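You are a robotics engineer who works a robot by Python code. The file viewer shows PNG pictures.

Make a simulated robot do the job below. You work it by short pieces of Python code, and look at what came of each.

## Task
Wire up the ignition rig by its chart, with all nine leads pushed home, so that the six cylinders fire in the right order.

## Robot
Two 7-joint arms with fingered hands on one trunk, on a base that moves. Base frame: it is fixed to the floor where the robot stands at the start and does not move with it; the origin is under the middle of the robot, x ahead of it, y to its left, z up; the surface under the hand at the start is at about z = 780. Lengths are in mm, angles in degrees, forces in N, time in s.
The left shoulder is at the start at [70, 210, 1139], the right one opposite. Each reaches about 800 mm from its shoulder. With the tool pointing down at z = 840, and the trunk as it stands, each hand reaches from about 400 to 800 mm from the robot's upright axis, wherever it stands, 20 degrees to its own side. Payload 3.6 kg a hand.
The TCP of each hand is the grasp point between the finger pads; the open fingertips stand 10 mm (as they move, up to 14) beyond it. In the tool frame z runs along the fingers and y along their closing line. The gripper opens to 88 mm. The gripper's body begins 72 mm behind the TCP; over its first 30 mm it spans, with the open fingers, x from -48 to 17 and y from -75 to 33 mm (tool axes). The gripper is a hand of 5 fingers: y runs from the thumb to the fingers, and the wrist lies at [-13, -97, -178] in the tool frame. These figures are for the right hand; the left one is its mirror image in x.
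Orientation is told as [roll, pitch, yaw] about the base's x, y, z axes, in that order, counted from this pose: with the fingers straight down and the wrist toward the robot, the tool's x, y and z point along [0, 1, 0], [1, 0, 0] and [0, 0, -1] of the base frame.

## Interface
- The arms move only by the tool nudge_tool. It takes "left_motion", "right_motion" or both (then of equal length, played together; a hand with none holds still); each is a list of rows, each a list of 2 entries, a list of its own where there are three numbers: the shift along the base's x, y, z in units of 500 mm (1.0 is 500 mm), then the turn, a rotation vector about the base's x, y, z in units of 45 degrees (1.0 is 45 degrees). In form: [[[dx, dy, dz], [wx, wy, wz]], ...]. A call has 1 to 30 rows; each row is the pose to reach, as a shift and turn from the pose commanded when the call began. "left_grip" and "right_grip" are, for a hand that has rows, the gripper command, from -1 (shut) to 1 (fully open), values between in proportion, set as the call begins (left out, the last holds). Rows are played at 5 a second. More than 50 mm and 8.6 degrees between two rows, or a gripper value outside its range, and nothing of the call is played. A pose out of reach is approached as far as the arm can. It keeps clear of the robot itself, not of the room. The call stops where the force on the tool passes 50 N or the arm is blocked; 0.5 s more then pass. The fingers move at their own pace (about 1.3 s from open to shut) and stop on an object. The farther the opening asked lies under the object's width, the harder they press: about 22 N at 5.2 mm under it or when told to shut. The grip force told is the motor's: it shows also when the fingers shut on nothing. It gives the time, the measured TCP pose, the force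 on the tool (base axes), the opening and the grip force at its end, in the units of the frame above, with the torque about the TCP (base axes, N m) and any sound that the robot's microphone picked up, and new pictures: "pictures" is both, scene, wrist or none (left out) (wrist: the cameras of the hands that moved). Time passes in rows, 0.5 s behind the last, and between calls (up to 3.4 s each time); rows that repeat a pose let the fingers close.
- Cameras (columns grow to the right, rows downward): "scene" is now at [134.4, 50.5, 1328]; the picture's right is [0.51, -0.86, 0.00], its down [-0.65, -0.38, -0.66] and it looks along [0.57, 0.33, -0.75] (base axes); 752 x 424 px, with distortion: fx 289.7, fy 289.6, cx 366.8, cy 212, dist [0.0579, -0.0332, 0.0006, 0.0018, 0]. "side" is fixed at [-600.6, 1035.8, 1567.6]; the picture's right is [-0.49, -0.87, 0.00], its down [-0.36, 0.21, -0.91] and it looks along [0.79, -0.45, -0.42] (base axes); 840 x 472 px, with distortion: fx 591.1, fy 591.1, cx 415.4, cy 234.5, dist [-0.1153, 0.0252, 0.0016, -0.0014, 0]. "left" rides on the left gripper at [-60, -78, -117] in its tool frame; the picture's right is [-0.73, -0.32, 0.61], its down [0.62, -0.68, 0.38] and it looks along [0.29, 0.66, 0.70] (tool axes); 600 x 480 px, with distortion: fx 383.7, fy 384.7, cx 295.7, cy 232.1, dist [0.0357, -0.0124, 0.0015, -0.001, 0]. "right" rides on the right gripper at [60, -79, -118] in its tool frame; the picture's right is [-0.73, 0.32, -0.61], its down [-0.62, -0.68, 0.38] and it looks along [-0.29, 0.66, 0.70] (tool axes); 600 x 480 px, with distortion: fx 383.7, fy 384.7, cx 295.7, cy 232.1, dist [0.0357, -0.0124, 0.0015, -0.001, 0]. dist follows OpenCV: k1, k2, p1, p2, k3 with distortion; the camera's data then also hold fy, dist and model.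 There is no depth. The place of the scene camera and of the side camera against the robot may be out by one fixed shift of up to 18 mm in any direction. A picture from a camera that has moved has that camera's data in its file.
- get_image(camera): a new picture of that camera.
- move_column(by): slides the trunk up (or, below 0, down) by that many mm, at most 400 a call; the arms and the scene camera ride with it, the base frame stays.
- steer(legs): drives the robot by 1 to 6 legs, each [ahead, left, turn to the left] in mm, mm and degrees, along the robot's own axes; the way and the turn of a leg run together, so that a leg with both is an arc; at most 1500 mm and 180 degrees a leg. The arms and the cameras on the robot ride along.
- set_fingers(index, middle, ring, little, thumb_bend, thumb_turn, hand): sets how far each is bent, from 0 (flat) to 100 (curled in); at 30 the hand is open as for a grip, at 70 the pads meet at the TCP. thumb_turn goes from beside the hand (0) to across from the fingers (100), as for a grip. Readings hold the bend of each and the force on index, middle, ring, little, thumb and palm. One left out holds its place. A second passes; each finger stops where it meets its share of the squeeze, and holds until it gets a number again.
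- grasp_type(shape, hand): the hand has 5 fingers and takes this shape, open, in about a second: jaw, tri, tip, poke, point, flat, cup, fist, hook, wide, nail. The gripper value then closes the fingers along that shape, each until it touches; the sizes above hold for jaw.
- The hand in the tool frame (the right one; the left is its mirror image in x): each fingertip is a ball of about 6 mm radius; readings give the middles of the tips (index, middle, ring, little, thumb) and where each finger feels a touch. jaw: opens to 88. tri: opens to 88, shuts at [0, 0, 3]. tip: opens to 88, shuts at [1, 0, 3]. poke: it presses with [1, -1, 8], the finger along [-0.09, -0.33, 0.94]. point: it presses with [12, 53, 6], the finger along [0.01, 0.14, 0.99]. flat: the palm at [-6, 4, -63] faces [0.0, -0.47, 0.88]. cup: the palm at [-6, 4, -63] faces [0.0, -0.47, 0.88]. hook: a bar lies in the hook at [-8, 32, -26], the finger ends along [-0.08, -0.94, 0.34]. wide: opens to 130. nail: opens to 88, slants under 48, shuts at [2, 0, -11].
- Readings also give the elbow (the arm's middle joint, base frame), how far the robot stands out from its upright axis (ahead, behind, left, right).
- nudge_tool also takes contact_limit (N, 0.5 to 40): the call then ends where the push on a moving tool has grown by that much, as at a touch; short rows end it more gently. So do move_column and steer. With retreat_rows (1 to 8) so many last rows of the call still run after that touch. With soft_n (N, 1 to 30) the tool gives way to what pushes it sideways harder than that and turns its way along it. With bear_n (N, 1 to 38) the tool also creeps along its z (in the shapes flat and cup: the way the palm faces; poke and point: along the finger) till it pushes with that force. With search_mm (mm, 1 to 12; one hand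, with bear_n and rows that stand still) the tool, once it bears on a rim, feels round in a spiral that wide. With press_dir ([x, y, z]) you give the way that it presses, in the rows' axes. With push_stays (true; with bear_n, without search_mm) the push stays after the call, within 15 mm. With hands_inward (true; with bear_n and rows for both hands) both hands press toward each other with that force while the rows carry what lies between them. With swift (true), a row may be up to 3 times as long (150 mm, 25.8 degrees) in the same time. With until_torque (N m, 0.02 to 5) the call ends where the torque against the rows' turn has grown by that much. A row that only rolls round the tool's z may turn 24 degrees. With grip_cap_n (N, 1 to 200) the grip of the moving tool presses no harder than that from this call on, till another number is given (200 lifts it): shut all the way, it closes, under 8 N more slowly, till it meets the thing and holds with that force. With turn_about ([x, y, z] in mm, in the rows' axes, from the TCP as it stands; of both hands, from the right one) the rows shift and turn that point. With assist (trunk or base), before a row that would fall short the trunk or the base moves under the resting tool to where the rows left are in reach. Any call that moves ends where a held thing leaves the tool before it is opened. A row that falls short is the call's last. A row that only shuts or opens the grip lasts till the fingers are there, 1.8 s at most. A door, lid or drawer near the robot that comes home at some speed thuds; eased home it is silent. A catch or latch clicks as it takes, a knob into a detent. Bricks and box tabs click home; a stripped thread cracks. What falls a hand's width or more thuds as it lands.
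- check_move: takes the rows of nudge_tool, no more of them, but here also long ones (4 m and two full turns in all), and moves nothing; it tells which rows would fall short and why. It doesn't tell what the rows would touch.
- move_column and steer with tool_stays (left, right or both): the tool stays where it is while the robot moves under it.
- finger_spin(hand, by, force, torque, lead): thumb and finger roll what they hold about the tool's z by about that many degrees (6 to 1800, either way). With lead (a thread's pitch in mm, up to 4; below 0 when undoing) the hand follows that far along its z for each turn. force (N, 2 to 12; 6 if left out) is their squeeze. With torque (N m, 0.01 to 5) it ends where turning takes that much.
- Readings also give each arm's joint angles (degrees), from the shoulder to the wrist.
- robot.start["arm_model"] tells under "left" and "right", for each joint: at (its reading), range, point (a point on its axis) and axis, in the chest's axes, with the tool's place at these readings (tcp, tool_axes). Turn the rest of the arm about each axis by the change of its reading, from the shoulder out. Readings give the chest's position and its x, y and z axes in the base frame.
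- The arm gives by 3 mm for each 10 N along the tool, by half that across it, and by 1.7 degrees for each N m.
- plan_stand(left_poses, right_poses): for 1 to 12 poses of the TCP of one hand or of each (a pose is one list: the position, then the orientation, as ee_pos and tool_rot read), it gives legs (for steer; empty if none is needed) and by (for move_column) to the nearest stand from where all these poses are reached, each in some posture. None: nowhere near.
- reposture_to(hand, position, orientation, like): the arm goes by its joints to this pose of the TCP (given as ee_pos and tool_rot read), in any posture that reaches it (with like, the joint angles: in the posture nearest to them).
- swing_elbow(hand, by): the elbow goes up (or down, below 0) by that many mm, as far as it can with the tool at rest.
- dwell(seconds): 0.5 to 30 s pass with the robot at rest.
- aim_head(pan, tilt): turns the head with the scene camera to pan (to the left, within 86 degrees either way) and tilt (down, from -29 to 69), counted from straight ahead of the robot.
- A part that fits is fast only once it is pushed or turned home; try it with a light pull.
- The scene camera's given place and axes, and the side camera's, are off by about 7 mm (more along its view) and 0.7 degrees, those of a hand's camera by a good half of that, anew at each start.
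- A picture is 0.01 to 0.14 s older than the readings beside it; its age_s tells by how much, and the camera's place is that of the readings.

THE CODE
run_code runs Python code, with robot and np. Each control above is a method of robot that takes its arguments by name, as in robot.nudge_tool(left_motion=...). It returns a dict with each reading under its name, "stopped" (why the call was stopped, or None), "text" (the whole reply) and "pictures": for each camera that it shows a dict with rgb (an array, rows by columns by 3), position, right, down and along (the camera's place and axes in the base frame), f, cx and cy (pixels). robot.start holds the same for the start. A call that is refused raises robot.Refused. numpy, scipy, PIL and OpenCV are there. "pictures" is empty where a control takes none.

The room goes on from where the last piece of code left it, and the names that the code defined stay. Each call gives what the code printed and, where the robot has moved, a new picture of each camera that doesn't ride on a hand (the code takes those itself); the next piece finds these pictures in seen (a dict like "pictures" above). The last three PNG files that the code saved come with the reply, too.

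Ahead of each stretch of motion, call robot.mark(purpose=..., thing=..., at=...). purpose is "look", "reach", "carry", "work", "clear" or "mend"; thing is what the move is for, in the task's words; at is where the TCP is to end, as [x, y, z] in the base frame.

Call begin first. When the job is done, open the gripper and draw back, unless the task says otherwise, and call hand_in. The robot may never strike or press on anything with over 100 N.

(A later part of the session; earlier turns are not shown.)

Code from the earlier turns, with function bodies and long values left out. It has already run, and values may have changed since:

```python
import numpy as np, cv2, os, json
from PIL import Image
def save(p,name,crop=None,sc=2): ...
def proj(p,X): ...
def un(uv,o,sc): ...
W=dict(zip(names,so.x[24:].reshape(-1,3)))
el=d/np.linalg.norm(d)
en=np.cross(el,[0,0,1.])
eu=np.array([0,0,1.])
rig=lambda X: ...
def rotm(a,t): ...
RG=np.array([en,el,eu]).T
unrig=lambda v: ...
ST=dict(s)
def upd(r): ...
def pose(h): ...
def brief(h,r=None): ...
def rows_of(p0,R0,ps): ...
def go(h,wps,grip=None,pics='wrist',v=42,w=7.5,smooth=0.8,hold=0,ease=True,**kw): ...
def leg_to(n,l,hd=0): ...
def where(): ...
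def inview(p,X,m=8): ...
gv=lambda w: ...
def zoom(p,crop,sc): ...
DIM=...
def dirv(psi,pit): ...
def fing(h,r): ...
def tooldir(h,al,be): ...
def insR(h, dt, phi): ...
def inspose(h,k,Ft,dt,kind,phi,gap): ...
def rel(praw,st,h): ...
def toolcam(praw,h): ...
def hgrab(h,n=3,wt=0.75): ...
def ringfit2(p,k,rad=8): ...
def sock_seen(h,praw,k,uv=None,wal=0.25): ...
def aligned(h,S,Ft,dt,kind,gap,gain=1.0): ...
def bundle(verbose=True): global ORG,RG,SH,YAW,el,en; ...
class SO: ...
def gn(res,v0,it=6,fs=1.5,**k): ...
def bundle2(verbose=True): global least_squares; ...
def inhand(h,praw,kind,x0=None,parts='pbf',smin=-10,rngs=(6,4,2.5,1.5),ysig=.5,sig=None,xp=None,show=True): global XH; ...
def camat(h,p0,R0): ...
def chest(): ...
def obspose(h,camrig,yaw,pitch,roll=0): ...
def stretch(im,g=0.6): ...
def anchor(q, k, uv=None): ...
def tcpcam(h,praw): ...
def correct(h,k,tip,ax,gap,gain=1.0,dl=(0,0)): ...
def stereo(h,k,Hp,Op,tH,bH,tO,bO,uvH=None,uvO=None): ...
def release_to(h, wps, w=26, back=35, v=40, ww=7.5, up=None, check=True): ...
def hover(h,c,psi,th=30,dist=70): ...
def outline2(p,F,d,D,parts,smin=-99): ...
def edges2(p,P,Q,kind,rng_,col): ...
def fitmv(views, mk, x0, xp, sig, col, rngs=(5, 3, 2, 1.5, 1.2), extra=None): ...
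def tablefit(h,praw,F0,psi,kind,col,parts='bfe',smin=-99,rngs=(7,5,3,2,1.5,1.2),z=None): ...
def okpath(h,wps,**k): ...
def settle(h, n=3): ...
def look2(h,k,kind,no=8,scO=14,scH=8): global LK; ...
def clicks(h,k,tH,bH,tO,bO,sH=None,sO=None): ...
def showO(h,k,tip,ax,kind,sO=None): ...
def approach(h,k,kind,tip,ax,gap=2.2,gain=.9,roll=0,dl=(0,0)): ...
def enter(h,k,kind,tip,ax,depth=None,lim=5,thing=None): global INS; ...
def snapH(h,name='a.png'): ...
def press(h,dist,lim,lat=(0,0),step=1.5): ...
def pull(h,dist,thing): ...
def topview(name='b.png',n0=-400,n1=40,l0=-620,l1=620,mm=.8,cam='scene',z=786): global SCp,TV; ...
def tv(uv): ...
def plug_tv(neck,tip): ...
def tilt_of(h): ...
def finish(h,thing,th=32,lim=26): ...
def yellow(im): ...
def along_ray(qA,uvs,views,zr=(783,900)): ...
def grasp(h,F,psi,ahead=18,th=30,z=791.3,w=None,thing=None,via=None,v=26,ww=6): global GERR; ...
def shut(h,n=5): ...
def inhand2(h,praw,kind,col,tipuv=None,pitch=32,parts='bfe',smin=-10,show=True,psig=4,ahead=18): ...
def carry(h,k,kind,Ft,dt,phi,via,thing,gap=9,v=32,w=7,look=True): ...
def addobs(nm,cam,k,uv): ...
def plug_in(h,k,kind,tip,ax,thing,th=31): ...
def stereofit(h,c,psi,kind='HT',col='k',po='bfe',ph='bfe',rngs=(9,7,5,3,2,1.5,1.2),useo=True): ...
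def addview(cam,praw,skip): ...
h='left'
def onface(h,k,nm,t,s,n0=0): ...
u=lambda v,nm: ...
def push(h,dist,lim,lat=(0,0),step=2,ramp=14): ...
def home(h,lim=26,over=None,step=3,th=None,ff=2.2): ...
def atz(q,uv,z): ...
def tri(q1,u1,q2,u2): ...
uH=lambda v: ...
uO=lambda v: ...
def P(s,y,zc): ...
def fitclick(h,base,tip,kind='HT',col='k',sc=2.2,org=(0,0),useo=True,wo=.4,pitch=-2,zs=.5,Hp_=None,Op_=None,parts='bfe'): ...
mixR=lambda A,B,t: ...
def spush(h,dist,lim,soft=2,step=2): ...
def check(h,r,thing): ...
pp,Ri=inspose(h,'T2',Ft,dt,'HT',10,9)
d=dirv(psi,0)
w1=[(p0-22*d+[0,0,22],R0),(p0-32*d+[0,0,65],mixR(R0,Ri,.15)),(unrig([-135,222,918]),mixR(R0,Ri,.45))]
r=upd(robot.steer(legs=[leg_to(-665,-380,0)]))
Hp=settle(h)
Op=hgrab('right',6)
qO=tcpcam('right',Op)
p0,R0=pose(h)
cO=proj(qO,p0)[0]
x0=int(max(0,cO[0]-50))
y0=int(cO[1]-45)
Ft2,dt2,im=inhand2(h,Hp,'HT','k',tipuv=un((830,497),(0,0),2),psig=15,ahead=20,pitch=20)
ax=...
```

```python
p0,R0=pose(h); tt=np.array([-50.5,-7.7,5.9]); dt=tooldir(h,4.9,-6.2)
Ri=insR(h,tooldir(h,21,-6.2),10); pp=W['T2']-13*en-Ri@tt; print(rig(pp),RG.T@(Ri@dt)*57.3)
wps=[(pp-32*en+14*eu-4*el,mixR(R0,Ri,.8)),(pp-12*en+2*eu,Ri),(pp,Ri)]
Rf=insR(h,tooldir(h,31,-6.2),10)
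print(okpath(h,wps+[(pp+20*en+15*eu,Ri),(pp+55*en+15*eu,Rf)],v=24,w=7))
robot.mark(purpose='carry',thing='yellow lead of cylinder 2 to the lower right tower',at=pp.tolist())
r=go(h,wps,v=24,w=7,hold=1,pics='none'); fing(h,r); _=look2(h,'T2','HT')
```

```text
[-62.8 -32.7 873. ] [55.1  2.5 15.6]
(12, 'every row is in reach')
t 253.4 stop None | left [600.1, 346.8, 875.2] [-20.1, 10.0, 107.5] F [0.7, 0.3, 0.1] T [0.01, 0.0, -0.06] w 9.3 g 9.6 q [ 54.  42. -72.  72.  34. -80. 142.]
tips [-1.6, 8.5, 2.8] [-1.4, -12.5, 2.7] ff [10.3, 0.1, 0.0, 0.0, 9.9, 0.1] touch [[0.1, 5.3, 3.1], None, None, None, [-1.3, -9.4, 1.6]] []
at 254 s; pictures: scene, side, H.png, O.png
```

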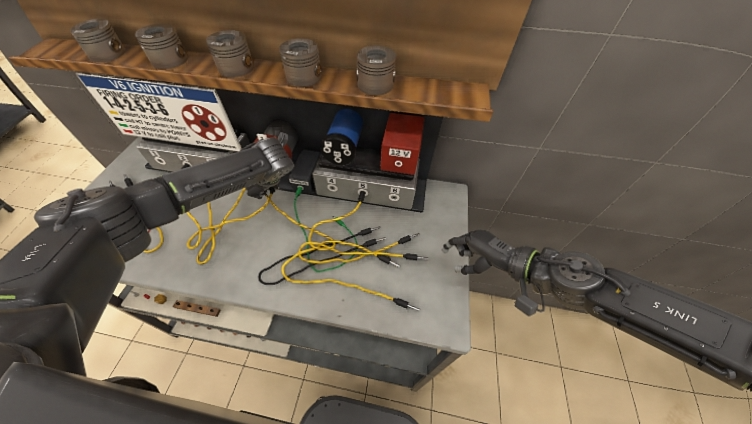

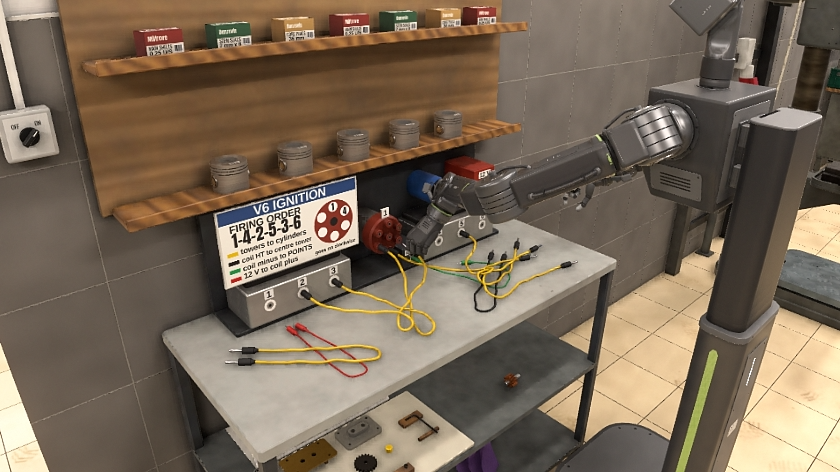

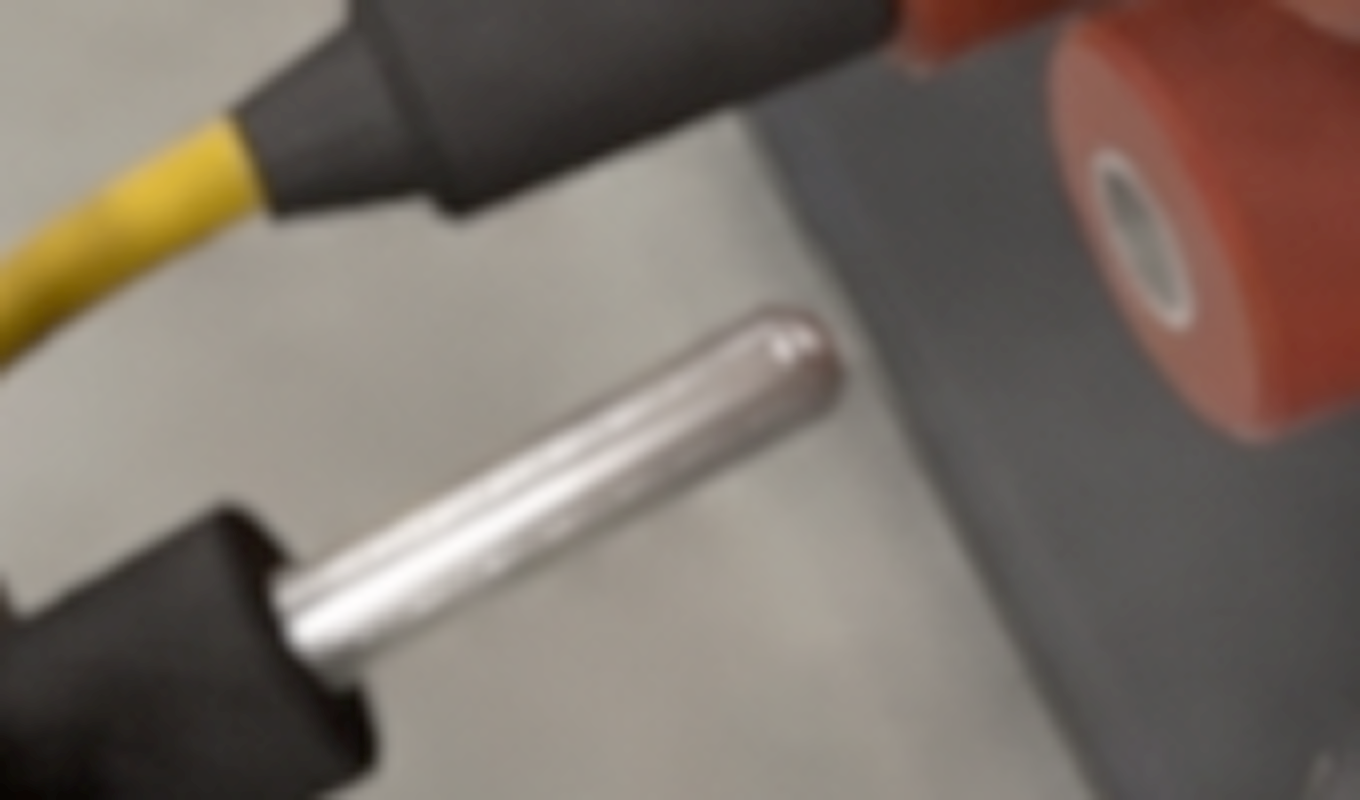

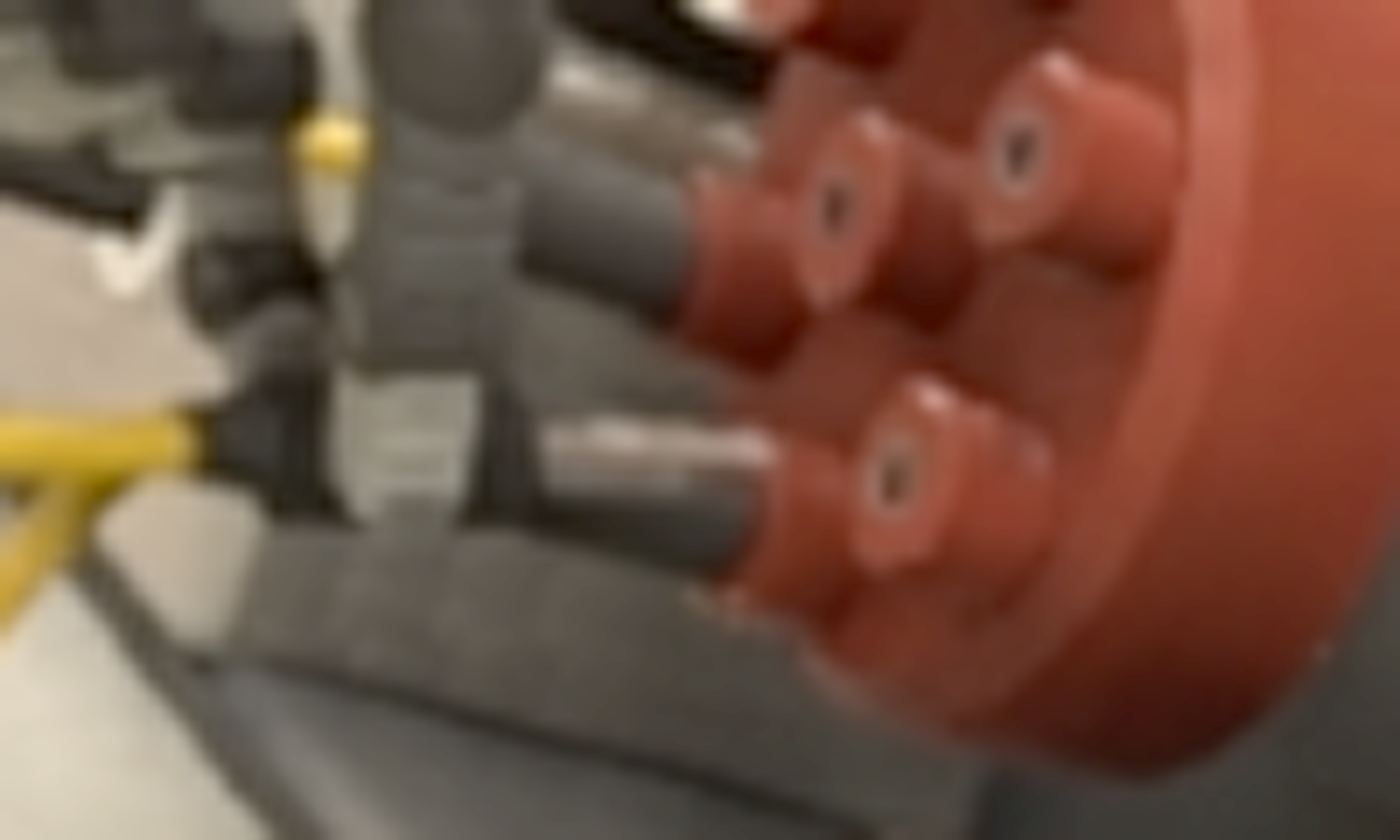

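```python
tip,ax=clicks(h,'T2',(835,337),(305,632),(785,455),(200,443),sH=(1143,240),sO=(893,476))
```

```text
anchor shifts [-0.2  0.4  0.1] [ 0.  -0.6 -2.1] | tip-socket [-14.2   2.1  -2.6] axis l,z [ 2.7 14.6] obs px resid [-1.3 -0. ]
tool tip [-49.1  -5.3  10.5] pitch 6.1 yaw -5.5
at 254 s; pictures: none, as the robot has not moved
```

```python
robot.mark(purpose='carry',thing='yellow lead to the lower right tower',at=(pose(h)[0]+11*en+3*eu).tolist())
_=approach(h,'T2','HT',tip,ax,gap=3.0,gain=0.0,dl=(0,.7))
```

```text
t 254.9 stop None | left [611.1, 347.3, 876.5] [-20.1, 10.0, 107.5] F [0.7, 0.0, -0.6] T [0.01, 0.02, -0.02] w 9.7 g 10.1 q [ 55.  40. -72.  69.  34. -80. 140.]
tips [-1.6, 8.5, 2.8] [-2.3, -11.5, 1.5] ff [10.0, 0.1, 0.1, 0.1, 9.8, 0.0] touch [[-0.4, 6.0, 3.0], None, None, None, [-1.9, -8.6, 2.9]] []
tracking [-0.3  0.4 -2. ]
at 255 s; pictures: scene, side, H.png, O.png
```

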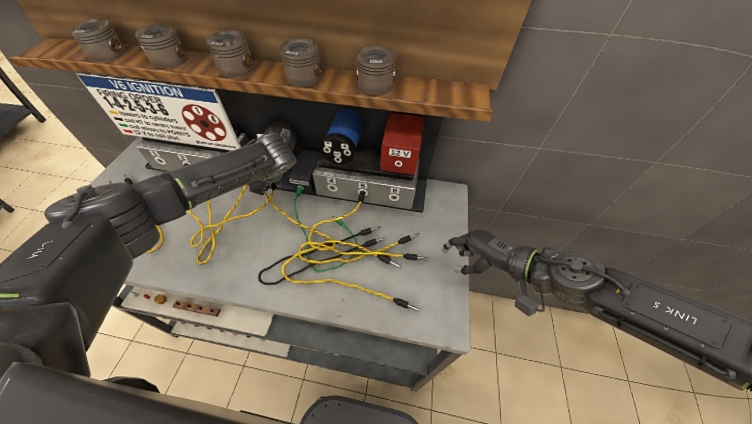

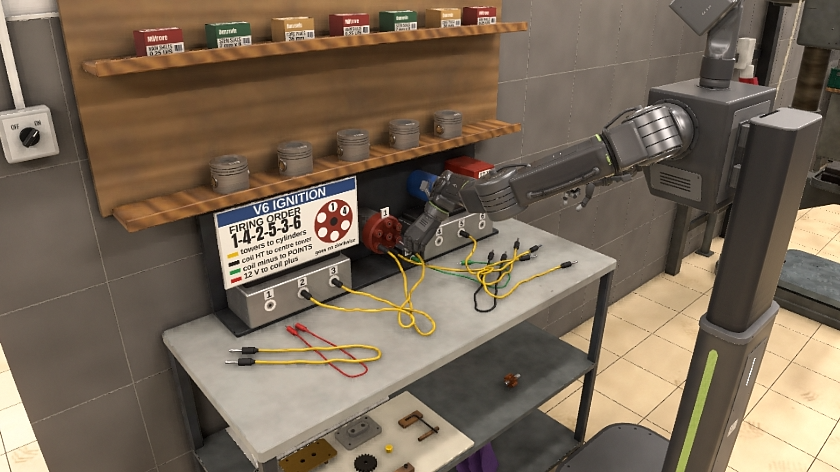

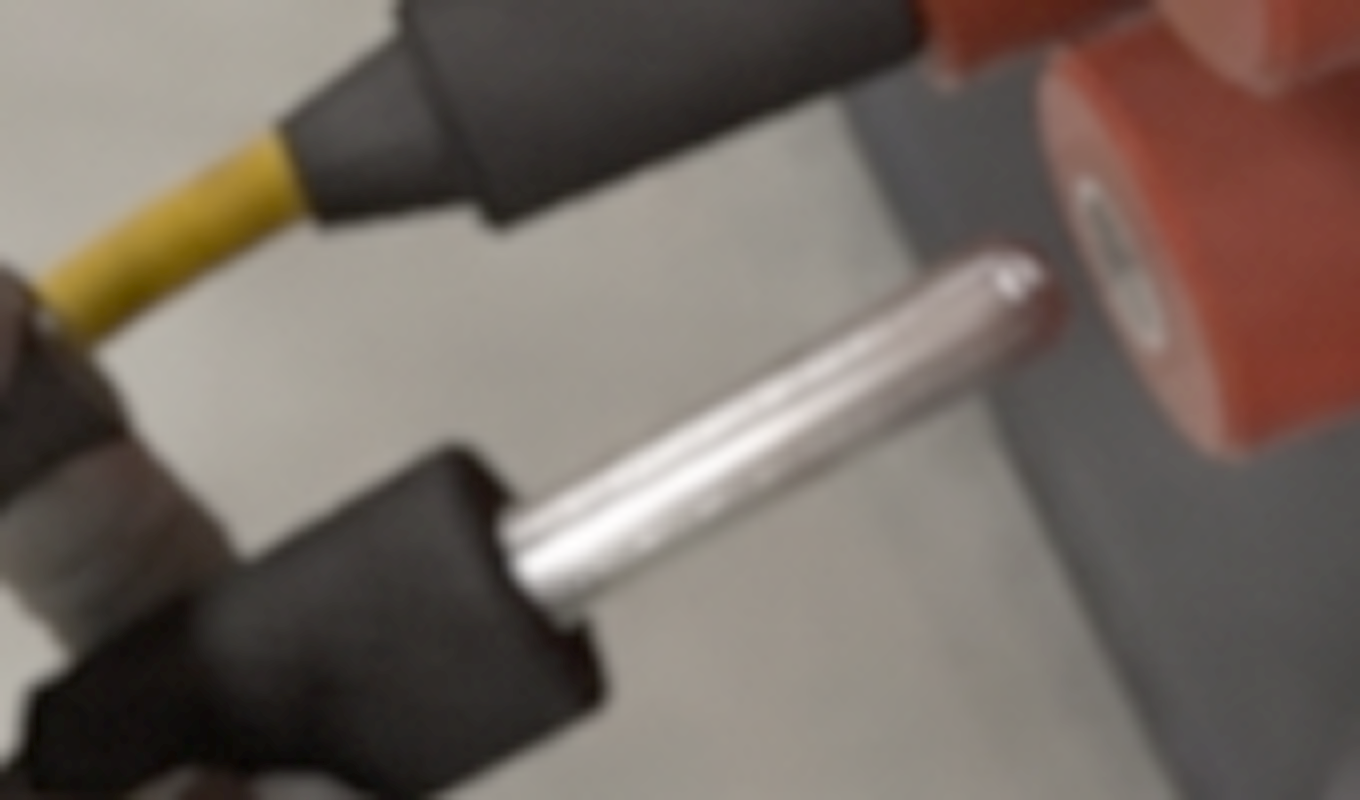

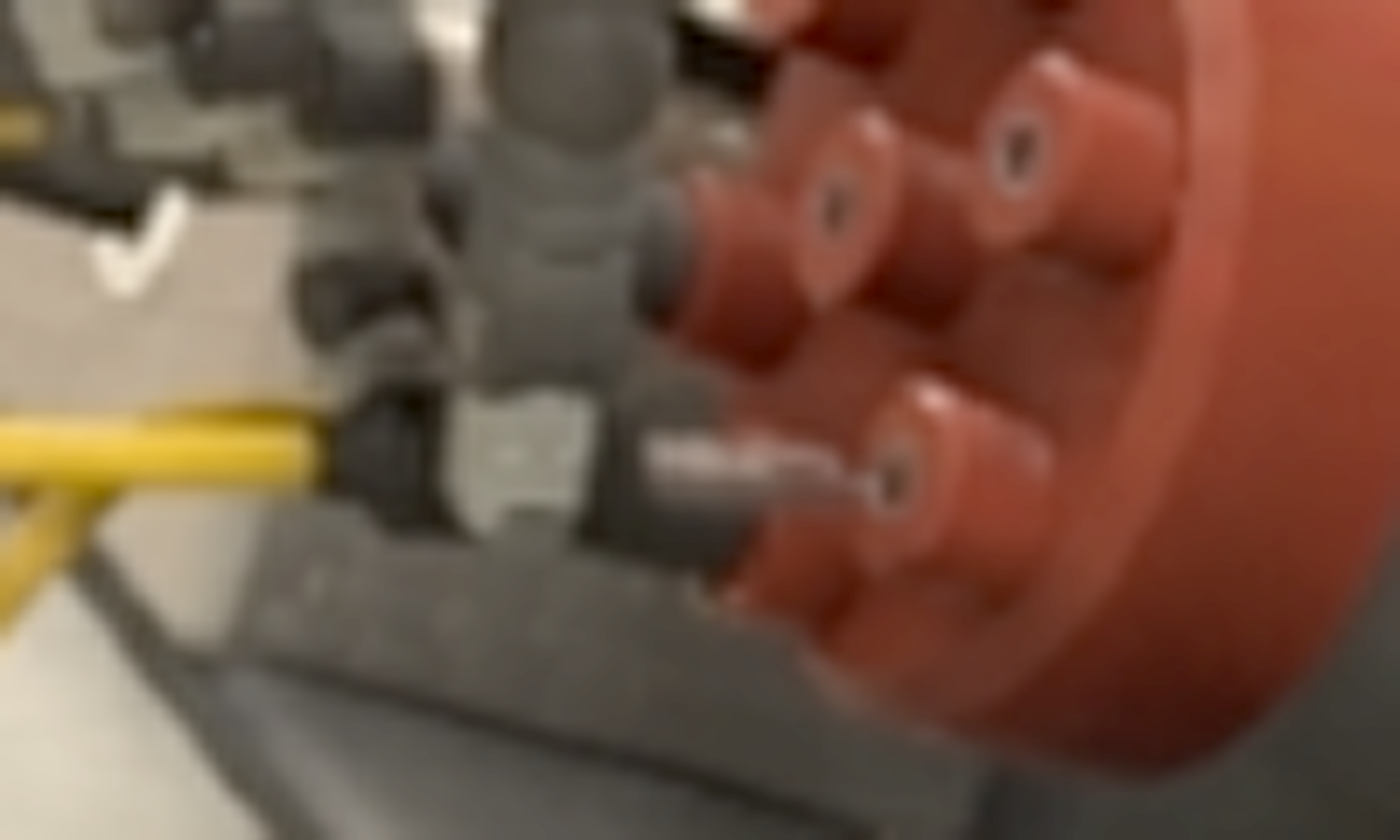

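```python
tip,ax=clicks(h,'T2',(1058,275),(538,570),(885,474),(320,455),sH=(1118,262),sO=(893,478))
```

```text
anchor shifts [0.4 0.7 0.4] [-0.1 -0.4 -1.9] | tip-socket [-2.7  0.7 -0.6] axis l,z [ 3.7 13.4] obs px resid [-1.2 -0. ]
tool tip [-49.3  -5.3  10. ] pitch 7.1 yaw -4.4
at 255 s; pictures: none, as the robot has not moved
```

```python
def enter2(h,k,kind,tip,ax,depth=None,lim=6,thing=None,th=31):
    global INS
    p0,R0=pose(h); D=DIM[kind]; m=np.array([0,0,2.6]); rp=3 if kind=='HT' else 1.2
    axp=ax-(ax@en)*en; e=RG.T@(tip-rp*axp-W[k]); gap=-e[0]; fix=-(e[1]*el+e[2]*eu)
    L=float(np.clip((tip-(p0+R0@m))@ax,D['lp']+14,D['lp']+22)); sw=L*axp; bk=L*(1-ax@en)
    depth=depth or (14 if kind=='HT' else 6); s0,s1=(3.5,11.5) if kind=='HT' else (2.5,6)
    dth=max(0,th-tilt_of(h)) if th else 0
    INS=dict(p0=p0,R0=R0,home=p0+fix+sw+(gap+D['lp']-bk)*en,k=k,kind=kind)
    if thing: robot.mark(purpose='work',thing=thing,at=INS['home'].tolist())
    ts=[-gap+min(.6,gap*.3),-gap*.4] if np.linalg.norm(fix)>.8 else []
    ts+=list(np.arange(.5,5,1.5))+list(np.linspace(5,depth,max(2,int(np.ceil((depth-5)/(1.8 if np.linalg.norm(sw)>5 or dth>5 else 3)))+1))); ps=[]
    for t in ts:
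        f=np.clip((t-s0)/(s1-s0),0,1); R=R0@rotm(np.array([0,1.,0]),np.radians(dth*np.clip((t-5)/(depth-5),0,1))*(1 if h=='right' else -1))
        ps.append((p0+R0@m-R@m+fix+(gap+t-bk*f)*en+sw*f,R))
    r=upd(robot.nudge_tool(**{h+'_motion':rows_of(p0,R0,ps)},contact_limit=lim)); brief(h); fing(h,r)
    INS['depth']=D['lp']-(INS['home']-pose(h)[0])@en; print('depth %.1f'%INS['depth'],'to home',RG.T@(INS['home']-pose(h)[0]),'F rig',RG.T@ST[h+'_wrist_force'],'tilt %.0f'%tilt_of(h)); return r
def home2(h,thing,lim=25,soft=1.5):
    n=(INS['home']-pose(h)[0])@en
    r=spush(h,n+(13 if INS['kind']=='HT' else 9),lim,soft=soft,step=2.5 if n>12 else 2)
    return check(h,r,thing)
def plug_in(h,k,kind,tip,ax,thing,th=31):
    r=enter2(h,k,kind,tip,ax,thing=thing,th=th)
    if INS['depth']<(8 if kind=='HT' else 4) or (th and tilt_of(h)<th-4): snapH(h); print('NOT ENTERED'); return r
    return home2(h,thing.replace(' into ',' at '))
r=plug_in(h,'T2','HT',tip,ax,'yellow lead into the lower right tower')
```

```text
t 257.8 stop None | left [624.7, 353.1, 889.3] [-29.8, 10.0, 107.9] F [-4.4, -1.1, -0.8] T [-0.01, 0.08, 0.01] w 9.5 g 21.8 q [ 53.  41. -71.  72.  27. -77. 148.]
tips [-1.0, 9.9, 4.2] [-0.5, -11.1, 2.4] ff [17.5, 0.0, 0.0, 0.1, 16.5, 0.0] touch [[-0.4, 6.6, 2.6], None, None, None, [0.5, -8.3, 1.8]] []
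depth 13.3 to home [16.7 -0.2  0.3] F rig [-4.5 -0.2 -0.8] tilt 31
t 260.5 stop None | left [643.2, 356.8, 890.8] [-29.5, 9.9, 108.5] F [-25.6, -6.3, 0.3] T [-0.12, 0.15, 0.22] w 7.5 g 22.5 q [ 55.  36. -70.  63.  27. -75. 145.]
tips [0.7, 10.2, 3.4] [12.7, -8.2, -0.5] ff [20.2, 0.0, 0.1, 0.0, 22.6, 0.0] touch [[0.4, 6.6, 3.3], None, None, None, [12.2, -5.1, -0.9]] []
to home [-2.2 -0.2 -1.2] F rig [-26.3  -1.    0.3] turned [0.1 0.3 0.5] HEARD None
at 260 s; pictures: scene, side, a.png
```

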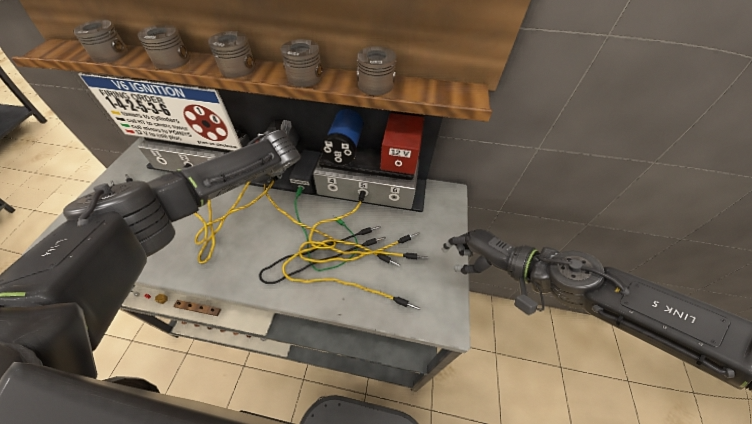

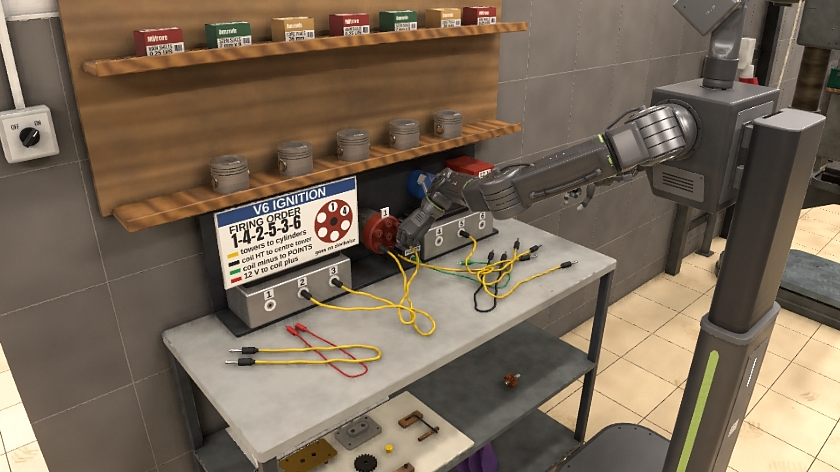

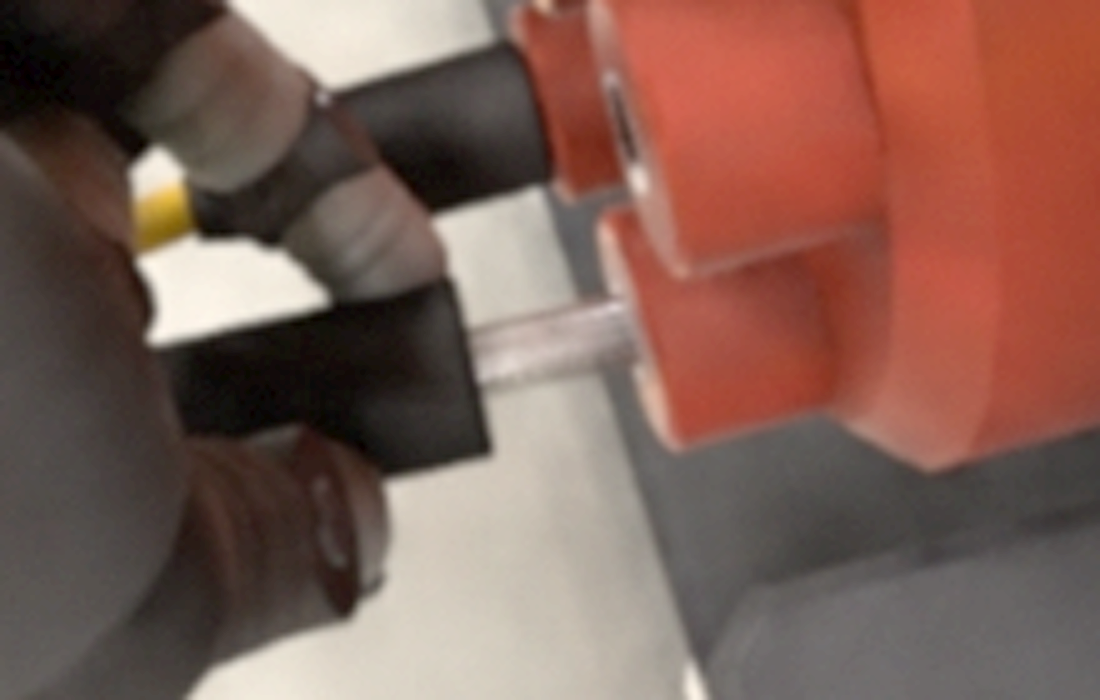

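```python
p0,R0=pose(h); zp=R0[:,2]-(R0[:,2]@en)*en; zp/=np.linalg.norm(zp)
robot.mark(purpose='mend',thing='deeper grip on the yellow lead at the lower right tower',at=(p0-15*en+3*zp).tolist())
r=upd(robot.nudge_tool(left_motion=rows_of(p0,R0,[(p0-5*en,R0),(p0-11*en,R0)]))); brief(h)
p1,R0=pose(h)
ps=[(p1-5*en,R0),(p1-11*en+1.2*zp,R0),(p1-16*en+3*zp,R0),(p1-17*en+3.5*zp,R0)]
r=upd(robot.nudge_tool(left_motion=rows_of(p1,R0,ps),left_grip=gv(23))); brief(h); fing(h,r); print(RG.T@(pose(h)[0]-p0),'to home',RG.T@(INS['home']-pose(h)[0]))
_=look2(h,'T2','HT')
```

```text
t 261.5 stop None | left [639.9, 356.6, 892.2] [-29.6, 10.0, 108.5] F [-8.1, -0.7, 1.0] T [-0.03, 0.04, 0.1] w 7.5 g 22.0 q [ 55.  38. -70.  66.  27. -76. 146.]
t 262.9 stop None | left [625.5, 352.3, 886.4] [-29.7, 10.0, 108.2] F [-0.1, 0.5, 0.3] T [0.07, 0.01, -0.04] w 23.4 g 0.1 q [ 53.  40. -70.  72.  26. -77. 148.]
tips [0.0, 18.7, 3.4] [1.3, -17.4, 2.1] ff [0.0, 0.0, 0.1, 0.0, 0.0, 0.0] touch None []
[-18.2  -0.9  -4.4] to home [16.1  0.7  3.2]
at 263 s; pictures: scene, side, H.png, O.png
```

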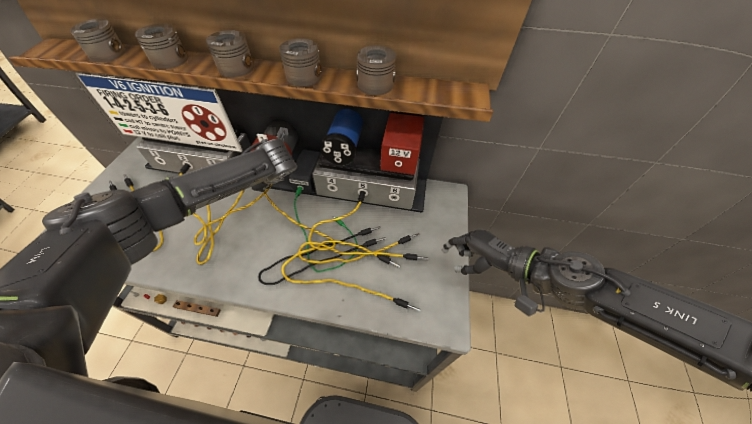

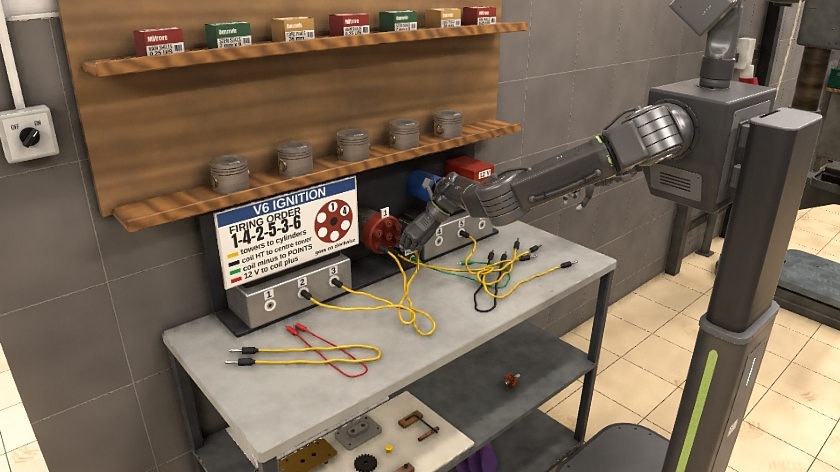

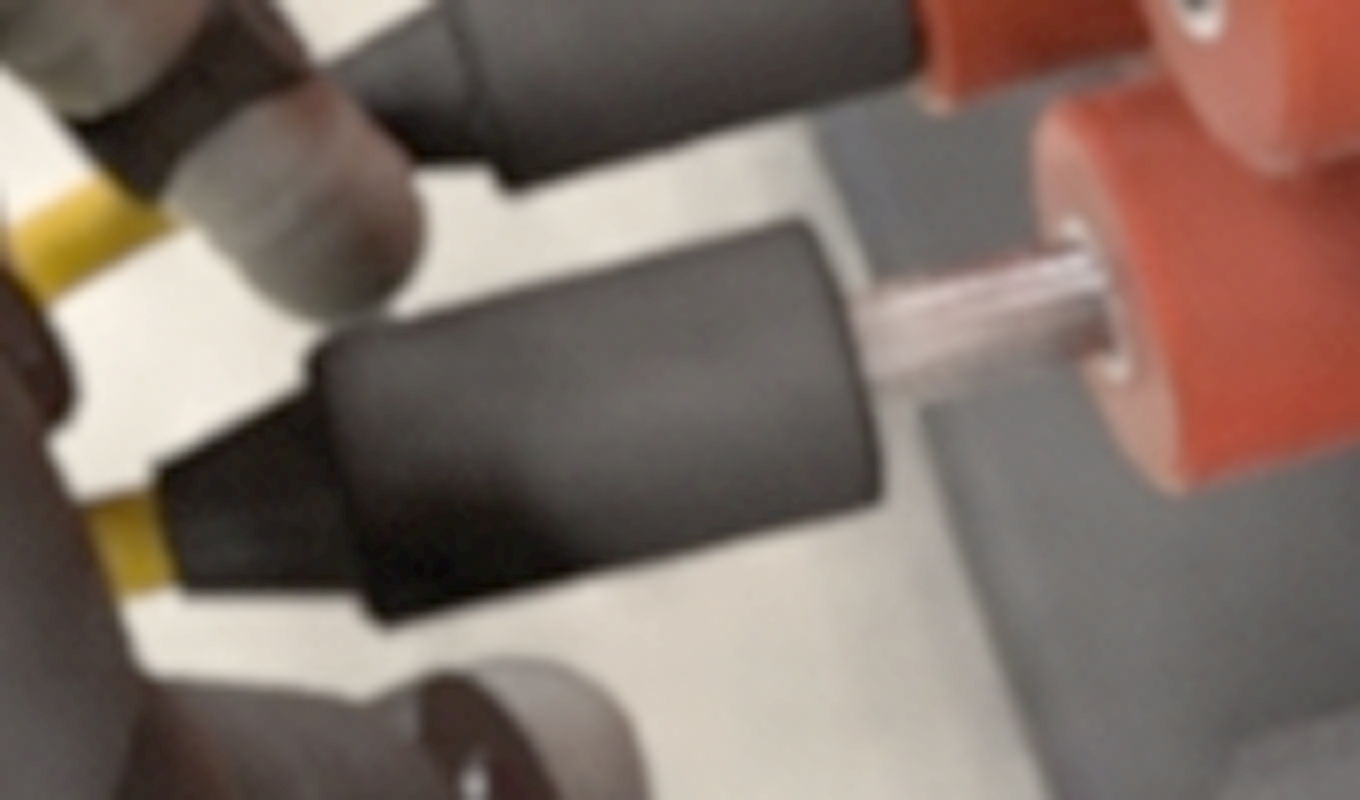

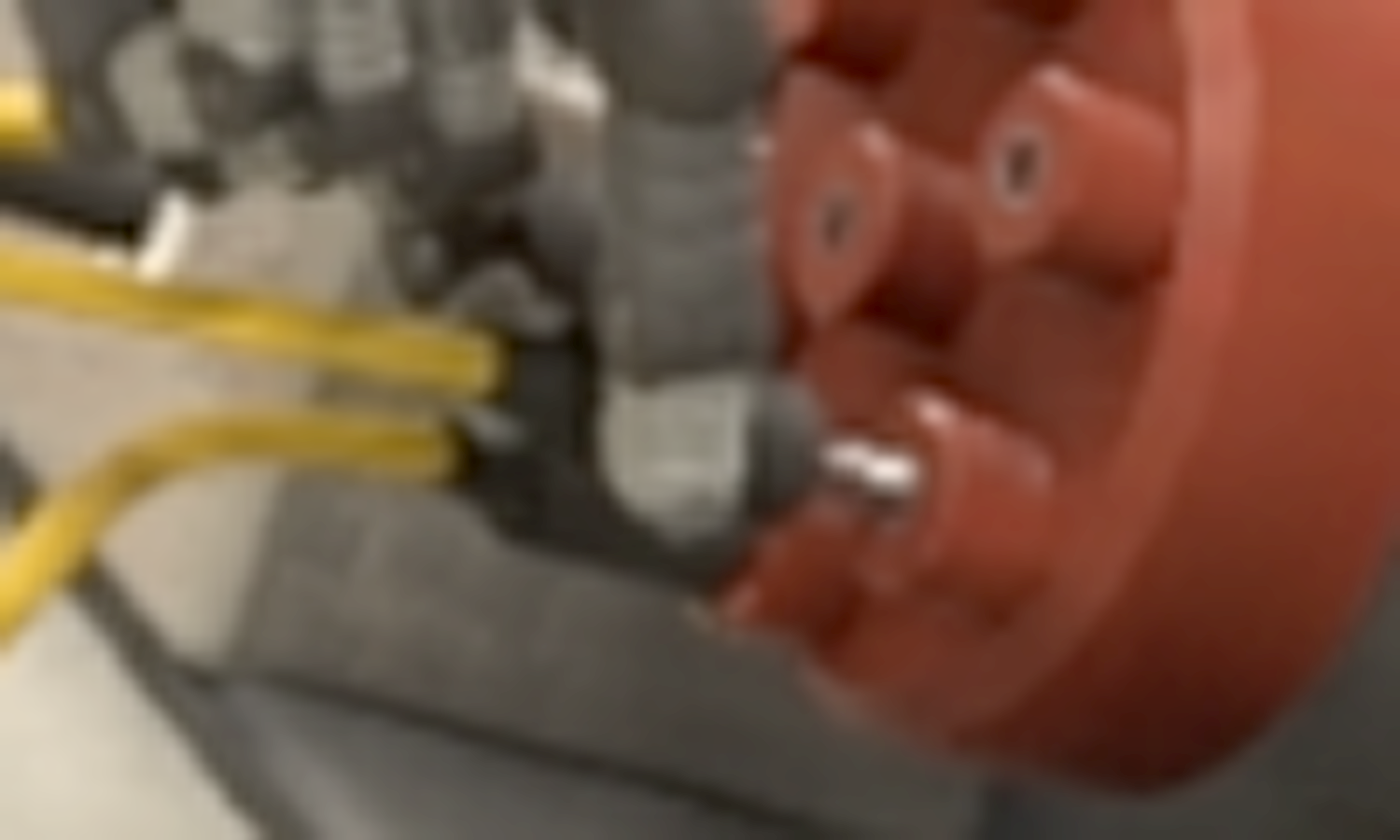

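```python
p0,R0=pose(h)
r=upd(robot.nudge_tool(left_motion=rows_of(p0,R0,[(p0+1.5*en,R0)]*4),left_grip=-1)); brief(h); fing(h,r); print('F rig',RG.T@ST[h+'_wrist_force'])
INS['home']=pose(h)[0]+13*en
robot.mark(purpose='work',thing='yellow lead into the lower right tower',at=INS['home'].tolist())
r=home2(h,'yellow lead at the lower right tower',soft=2)
```

```text
t 264.4 stop None | left [626.4, 353.5, 886.6] [-29.6, 10.0, 108.2] F [-0.1, 0.1, 0.4] T [0.04, -0.03, 0.02] w 9.5 g 21.4 q [ 53.  40. -70.  71.  26. -77. 148.]
tips [-1.6, 10.2, 3.3] [0.7, -11.5, 2.3] ff [20.1, 0.0, 0.0, 0.1, 19.7, 0.0] touch [[0.9, 8.1, 2.4], None, None, None, [0.2, -7.0, 1.8]] []
F rig [-0.1  0.1  0.4]
t 267.1 stop stopped in row 10 (left hand): the force on the tool changed by as much as was asked; the commanded pose now lies on the row's line, as far along as the tool got | left [639.8, 355.6, 887.2] [-28.8, 9.8, 109.2] F [-14.8, -3.5, 4.2] T [-0.05, 0.05, 0.12] w 9.0 g 22.2 q [ 54.  36. -69.  64.  26. -76. 145.]
tips [-1.6, 10.2, 3.3] [9.6, -8.6, -0.3] ff [21.1, 0.1, 0.1, 0.0, 22.0, 0.0] touch [[-0.2, 7.8, 2.0], None, None, None, [9.6, -5.3, 0.0]] []
to home [-0.5  0.6 -0.6] F rig [-15.2  -0.5   4.2] turned [0.1 0.8 0.9] HEARD None
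at 267 s; pictures: scene, side, a.png
```

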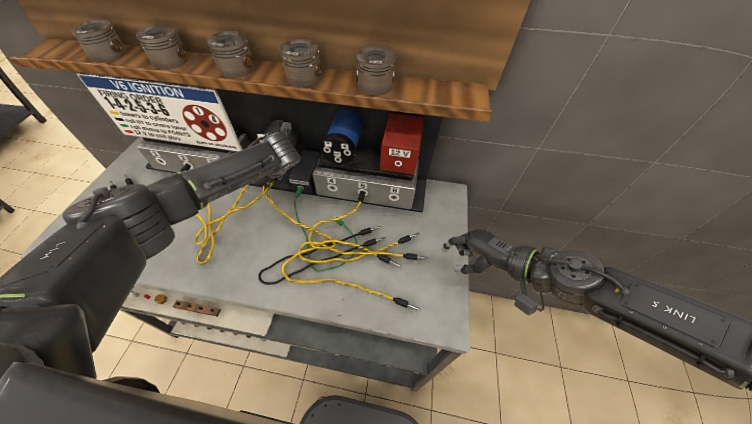

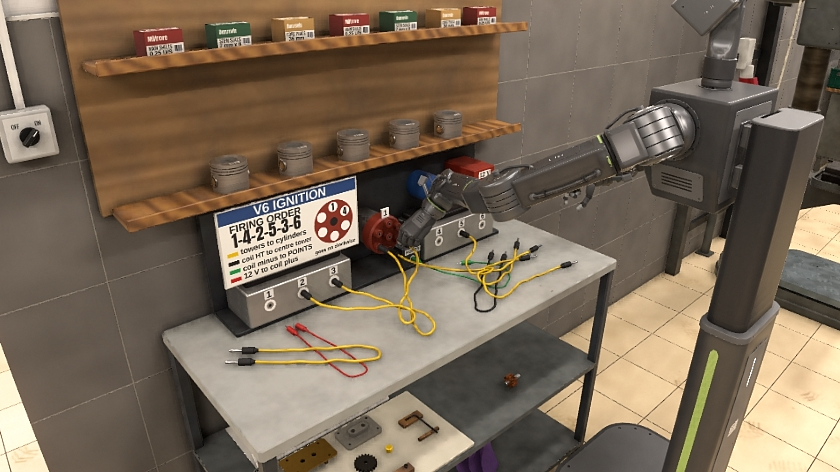

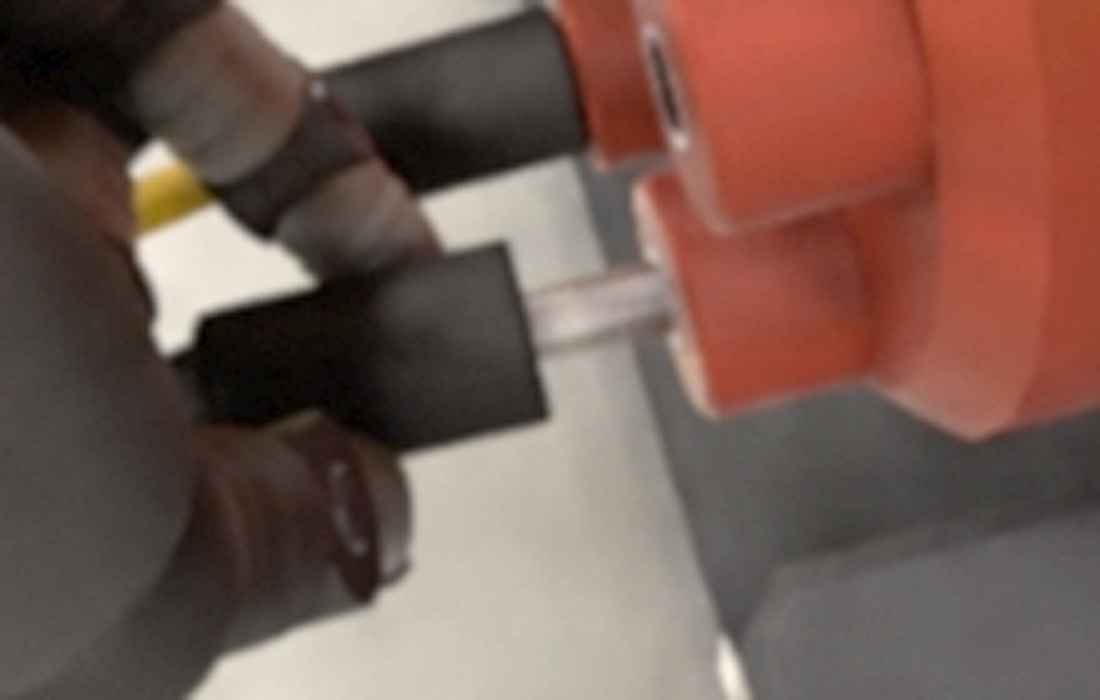

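```python
def mom(h,k,exposed):
    p0,R0=pose(h); F=np.array(ST[h+'_wrist_force']); T=np.array(ST[h+'_wrist_torque']); c=W[k]+(30-exposed-3)/2*en
    print('F rig',RG.T@F,'M on pin',np.round(RG.T@(T-np.cross((c-p0)/1000,F)),3).tolist(),'TCP-axis',RG.T@(p0-W[k]))
mom(h,'T2',12)
p0,R0=pose(h); INS['home']=p0+12*en
ps=[(p0+a*en-b*el+c*eu,R0) for a,b,c in ((.5,1.5,.7),(2,3,1.2),(4,4,1.5),(6,4.5,1.5))]
r=upd(robot.nudge_tool(left_motion=rows_of(p0,R0,ps),contact_limit=18)); brief(h); fing(h,r); mom(h,'T2',11); snapH(h)
```

```text
F rig [-15.2  -0.5   4.2] M on pin [-0.033, 0.167, 0.153] TCP-axis [-23.2   1.2   1.4]
t 268.3 stop None | left [645.4, 355.4, 888.4] [-28.8, 9.7, 109.3] F [-14.2, 1.4, 2.1] T [-0.01, 0.07, 0.14] w 8.9 g 22.0 q [ 55.  35. -69.  62.  26. -76. 145.]
tips [0.0, 11.1, 3.4] [9.6, -8.6, -0.3] ff [23.5, 0.1, 0.0, 0.1, 19.7, 0.0] touch [[0.2, 7.9, 2.5], None, None, None, [9.4, -4.5, -0.4]] []
F rig [-13.6   4.2   2.1] M on pin [-0.007, 0.089, 0.03] TCP-axis [-17.8  -0.1   2.6]
at 268 s; pictures: scene, side, a.png
```

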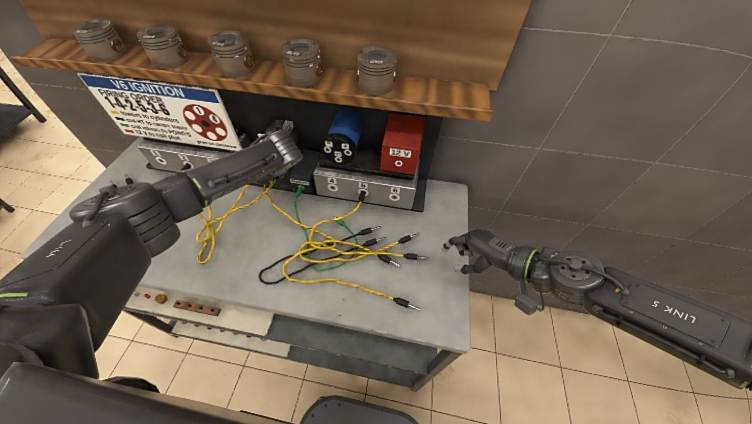

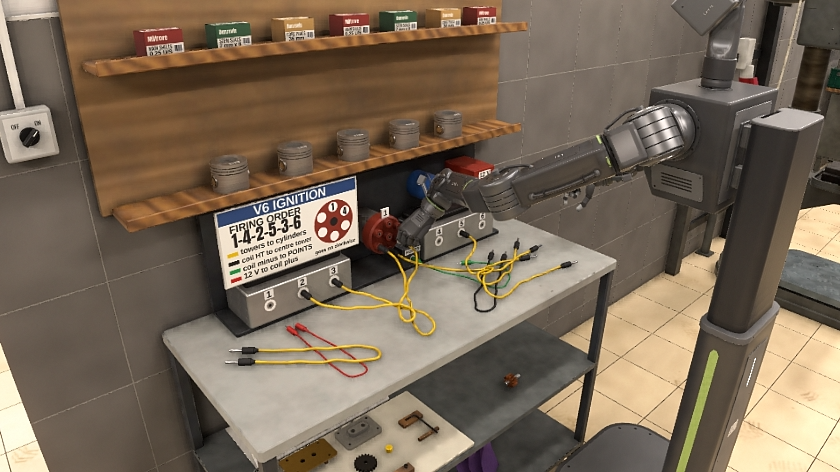

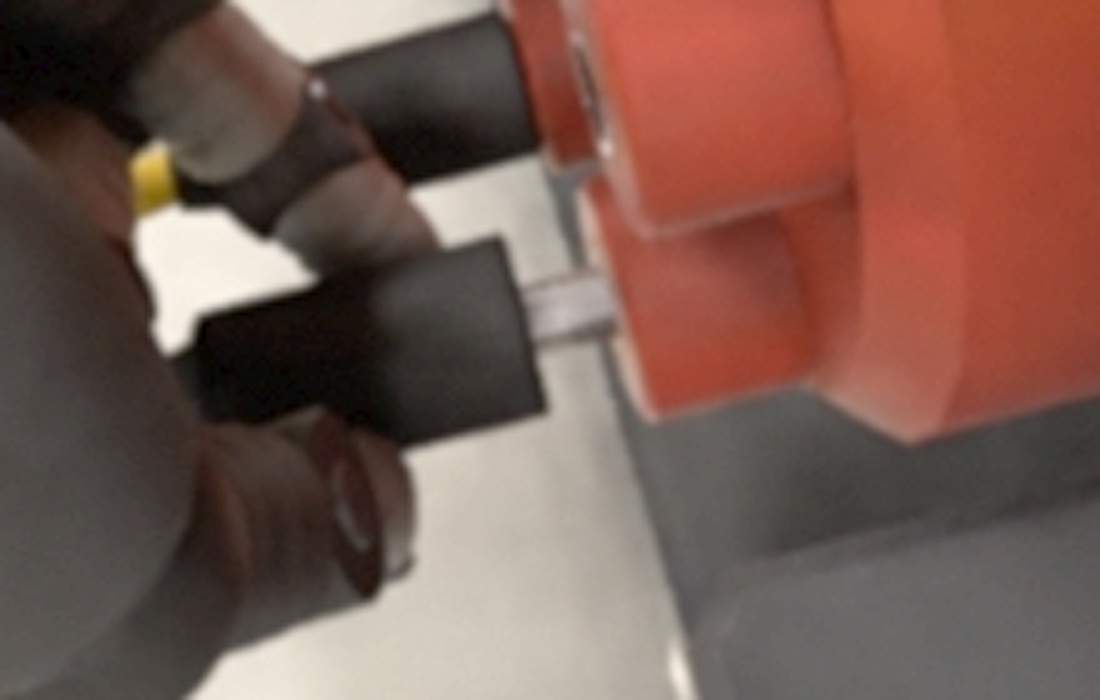

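```python
r=push(h,13,15,lat=(-.5,1.2),ramp=4); mom(h,'T2',0)
r=check(h,r,'yellow lead at the lower right tower')
```

```text
t 269.9 stop None | left [654.2, 357.4, 886.7] [-28.6, 9.8, 109.5] F [-20.6, -1.0, -1.0] T [-0.04, 0.06, 0.16] w 8.9 g 22.0 q [ 56.  33. -69.  58.  26. -74. 143.]
tips [0.0, 11.1, 3.4] [11.1, -7.8, 0.8] ff [22.0, 0.0, 0.0, 0.0, 19.1, 0.0] touch [[-0.3, 8.4, 3.5], None, None, None, [10.0, -4.9, 0.0]] [('heard', 'snap')]
to home [-2.5  1.1  0.5] F rig [-20.4   3.1  -1. ] HEARD snap
F rig [-20.4   3.1  -1. ] M on pin [-0.03, 0.026, 0.092] TCP-axis [-8.8  0.1  0.9]
t 271.1 stop None | left [649.0, 356.5, 887.9] [-29.2, 9.8, 108.9] F [3.3, 6.8, -0.5] T [0.06, 0.03, 0.06] w 9.0 g 22.1 q [ 54.  35. -68.  63.  26. -76. 145.]
tips [-1.4, 10.4, 2.3] [7.0, -9.0, 0.7] ff [23.8, 0.1, 0.0, 0.0, 18.7, 0.0] touch [[-0.6, 8.1, 2.9], None, None, None, [7.0, -7.0, 0.5]] []
moved [-5.3  0.2  1.2] F rig [ 4.6  6.  -0.5]
at 271 s; pictures: scene, side, a.png
```

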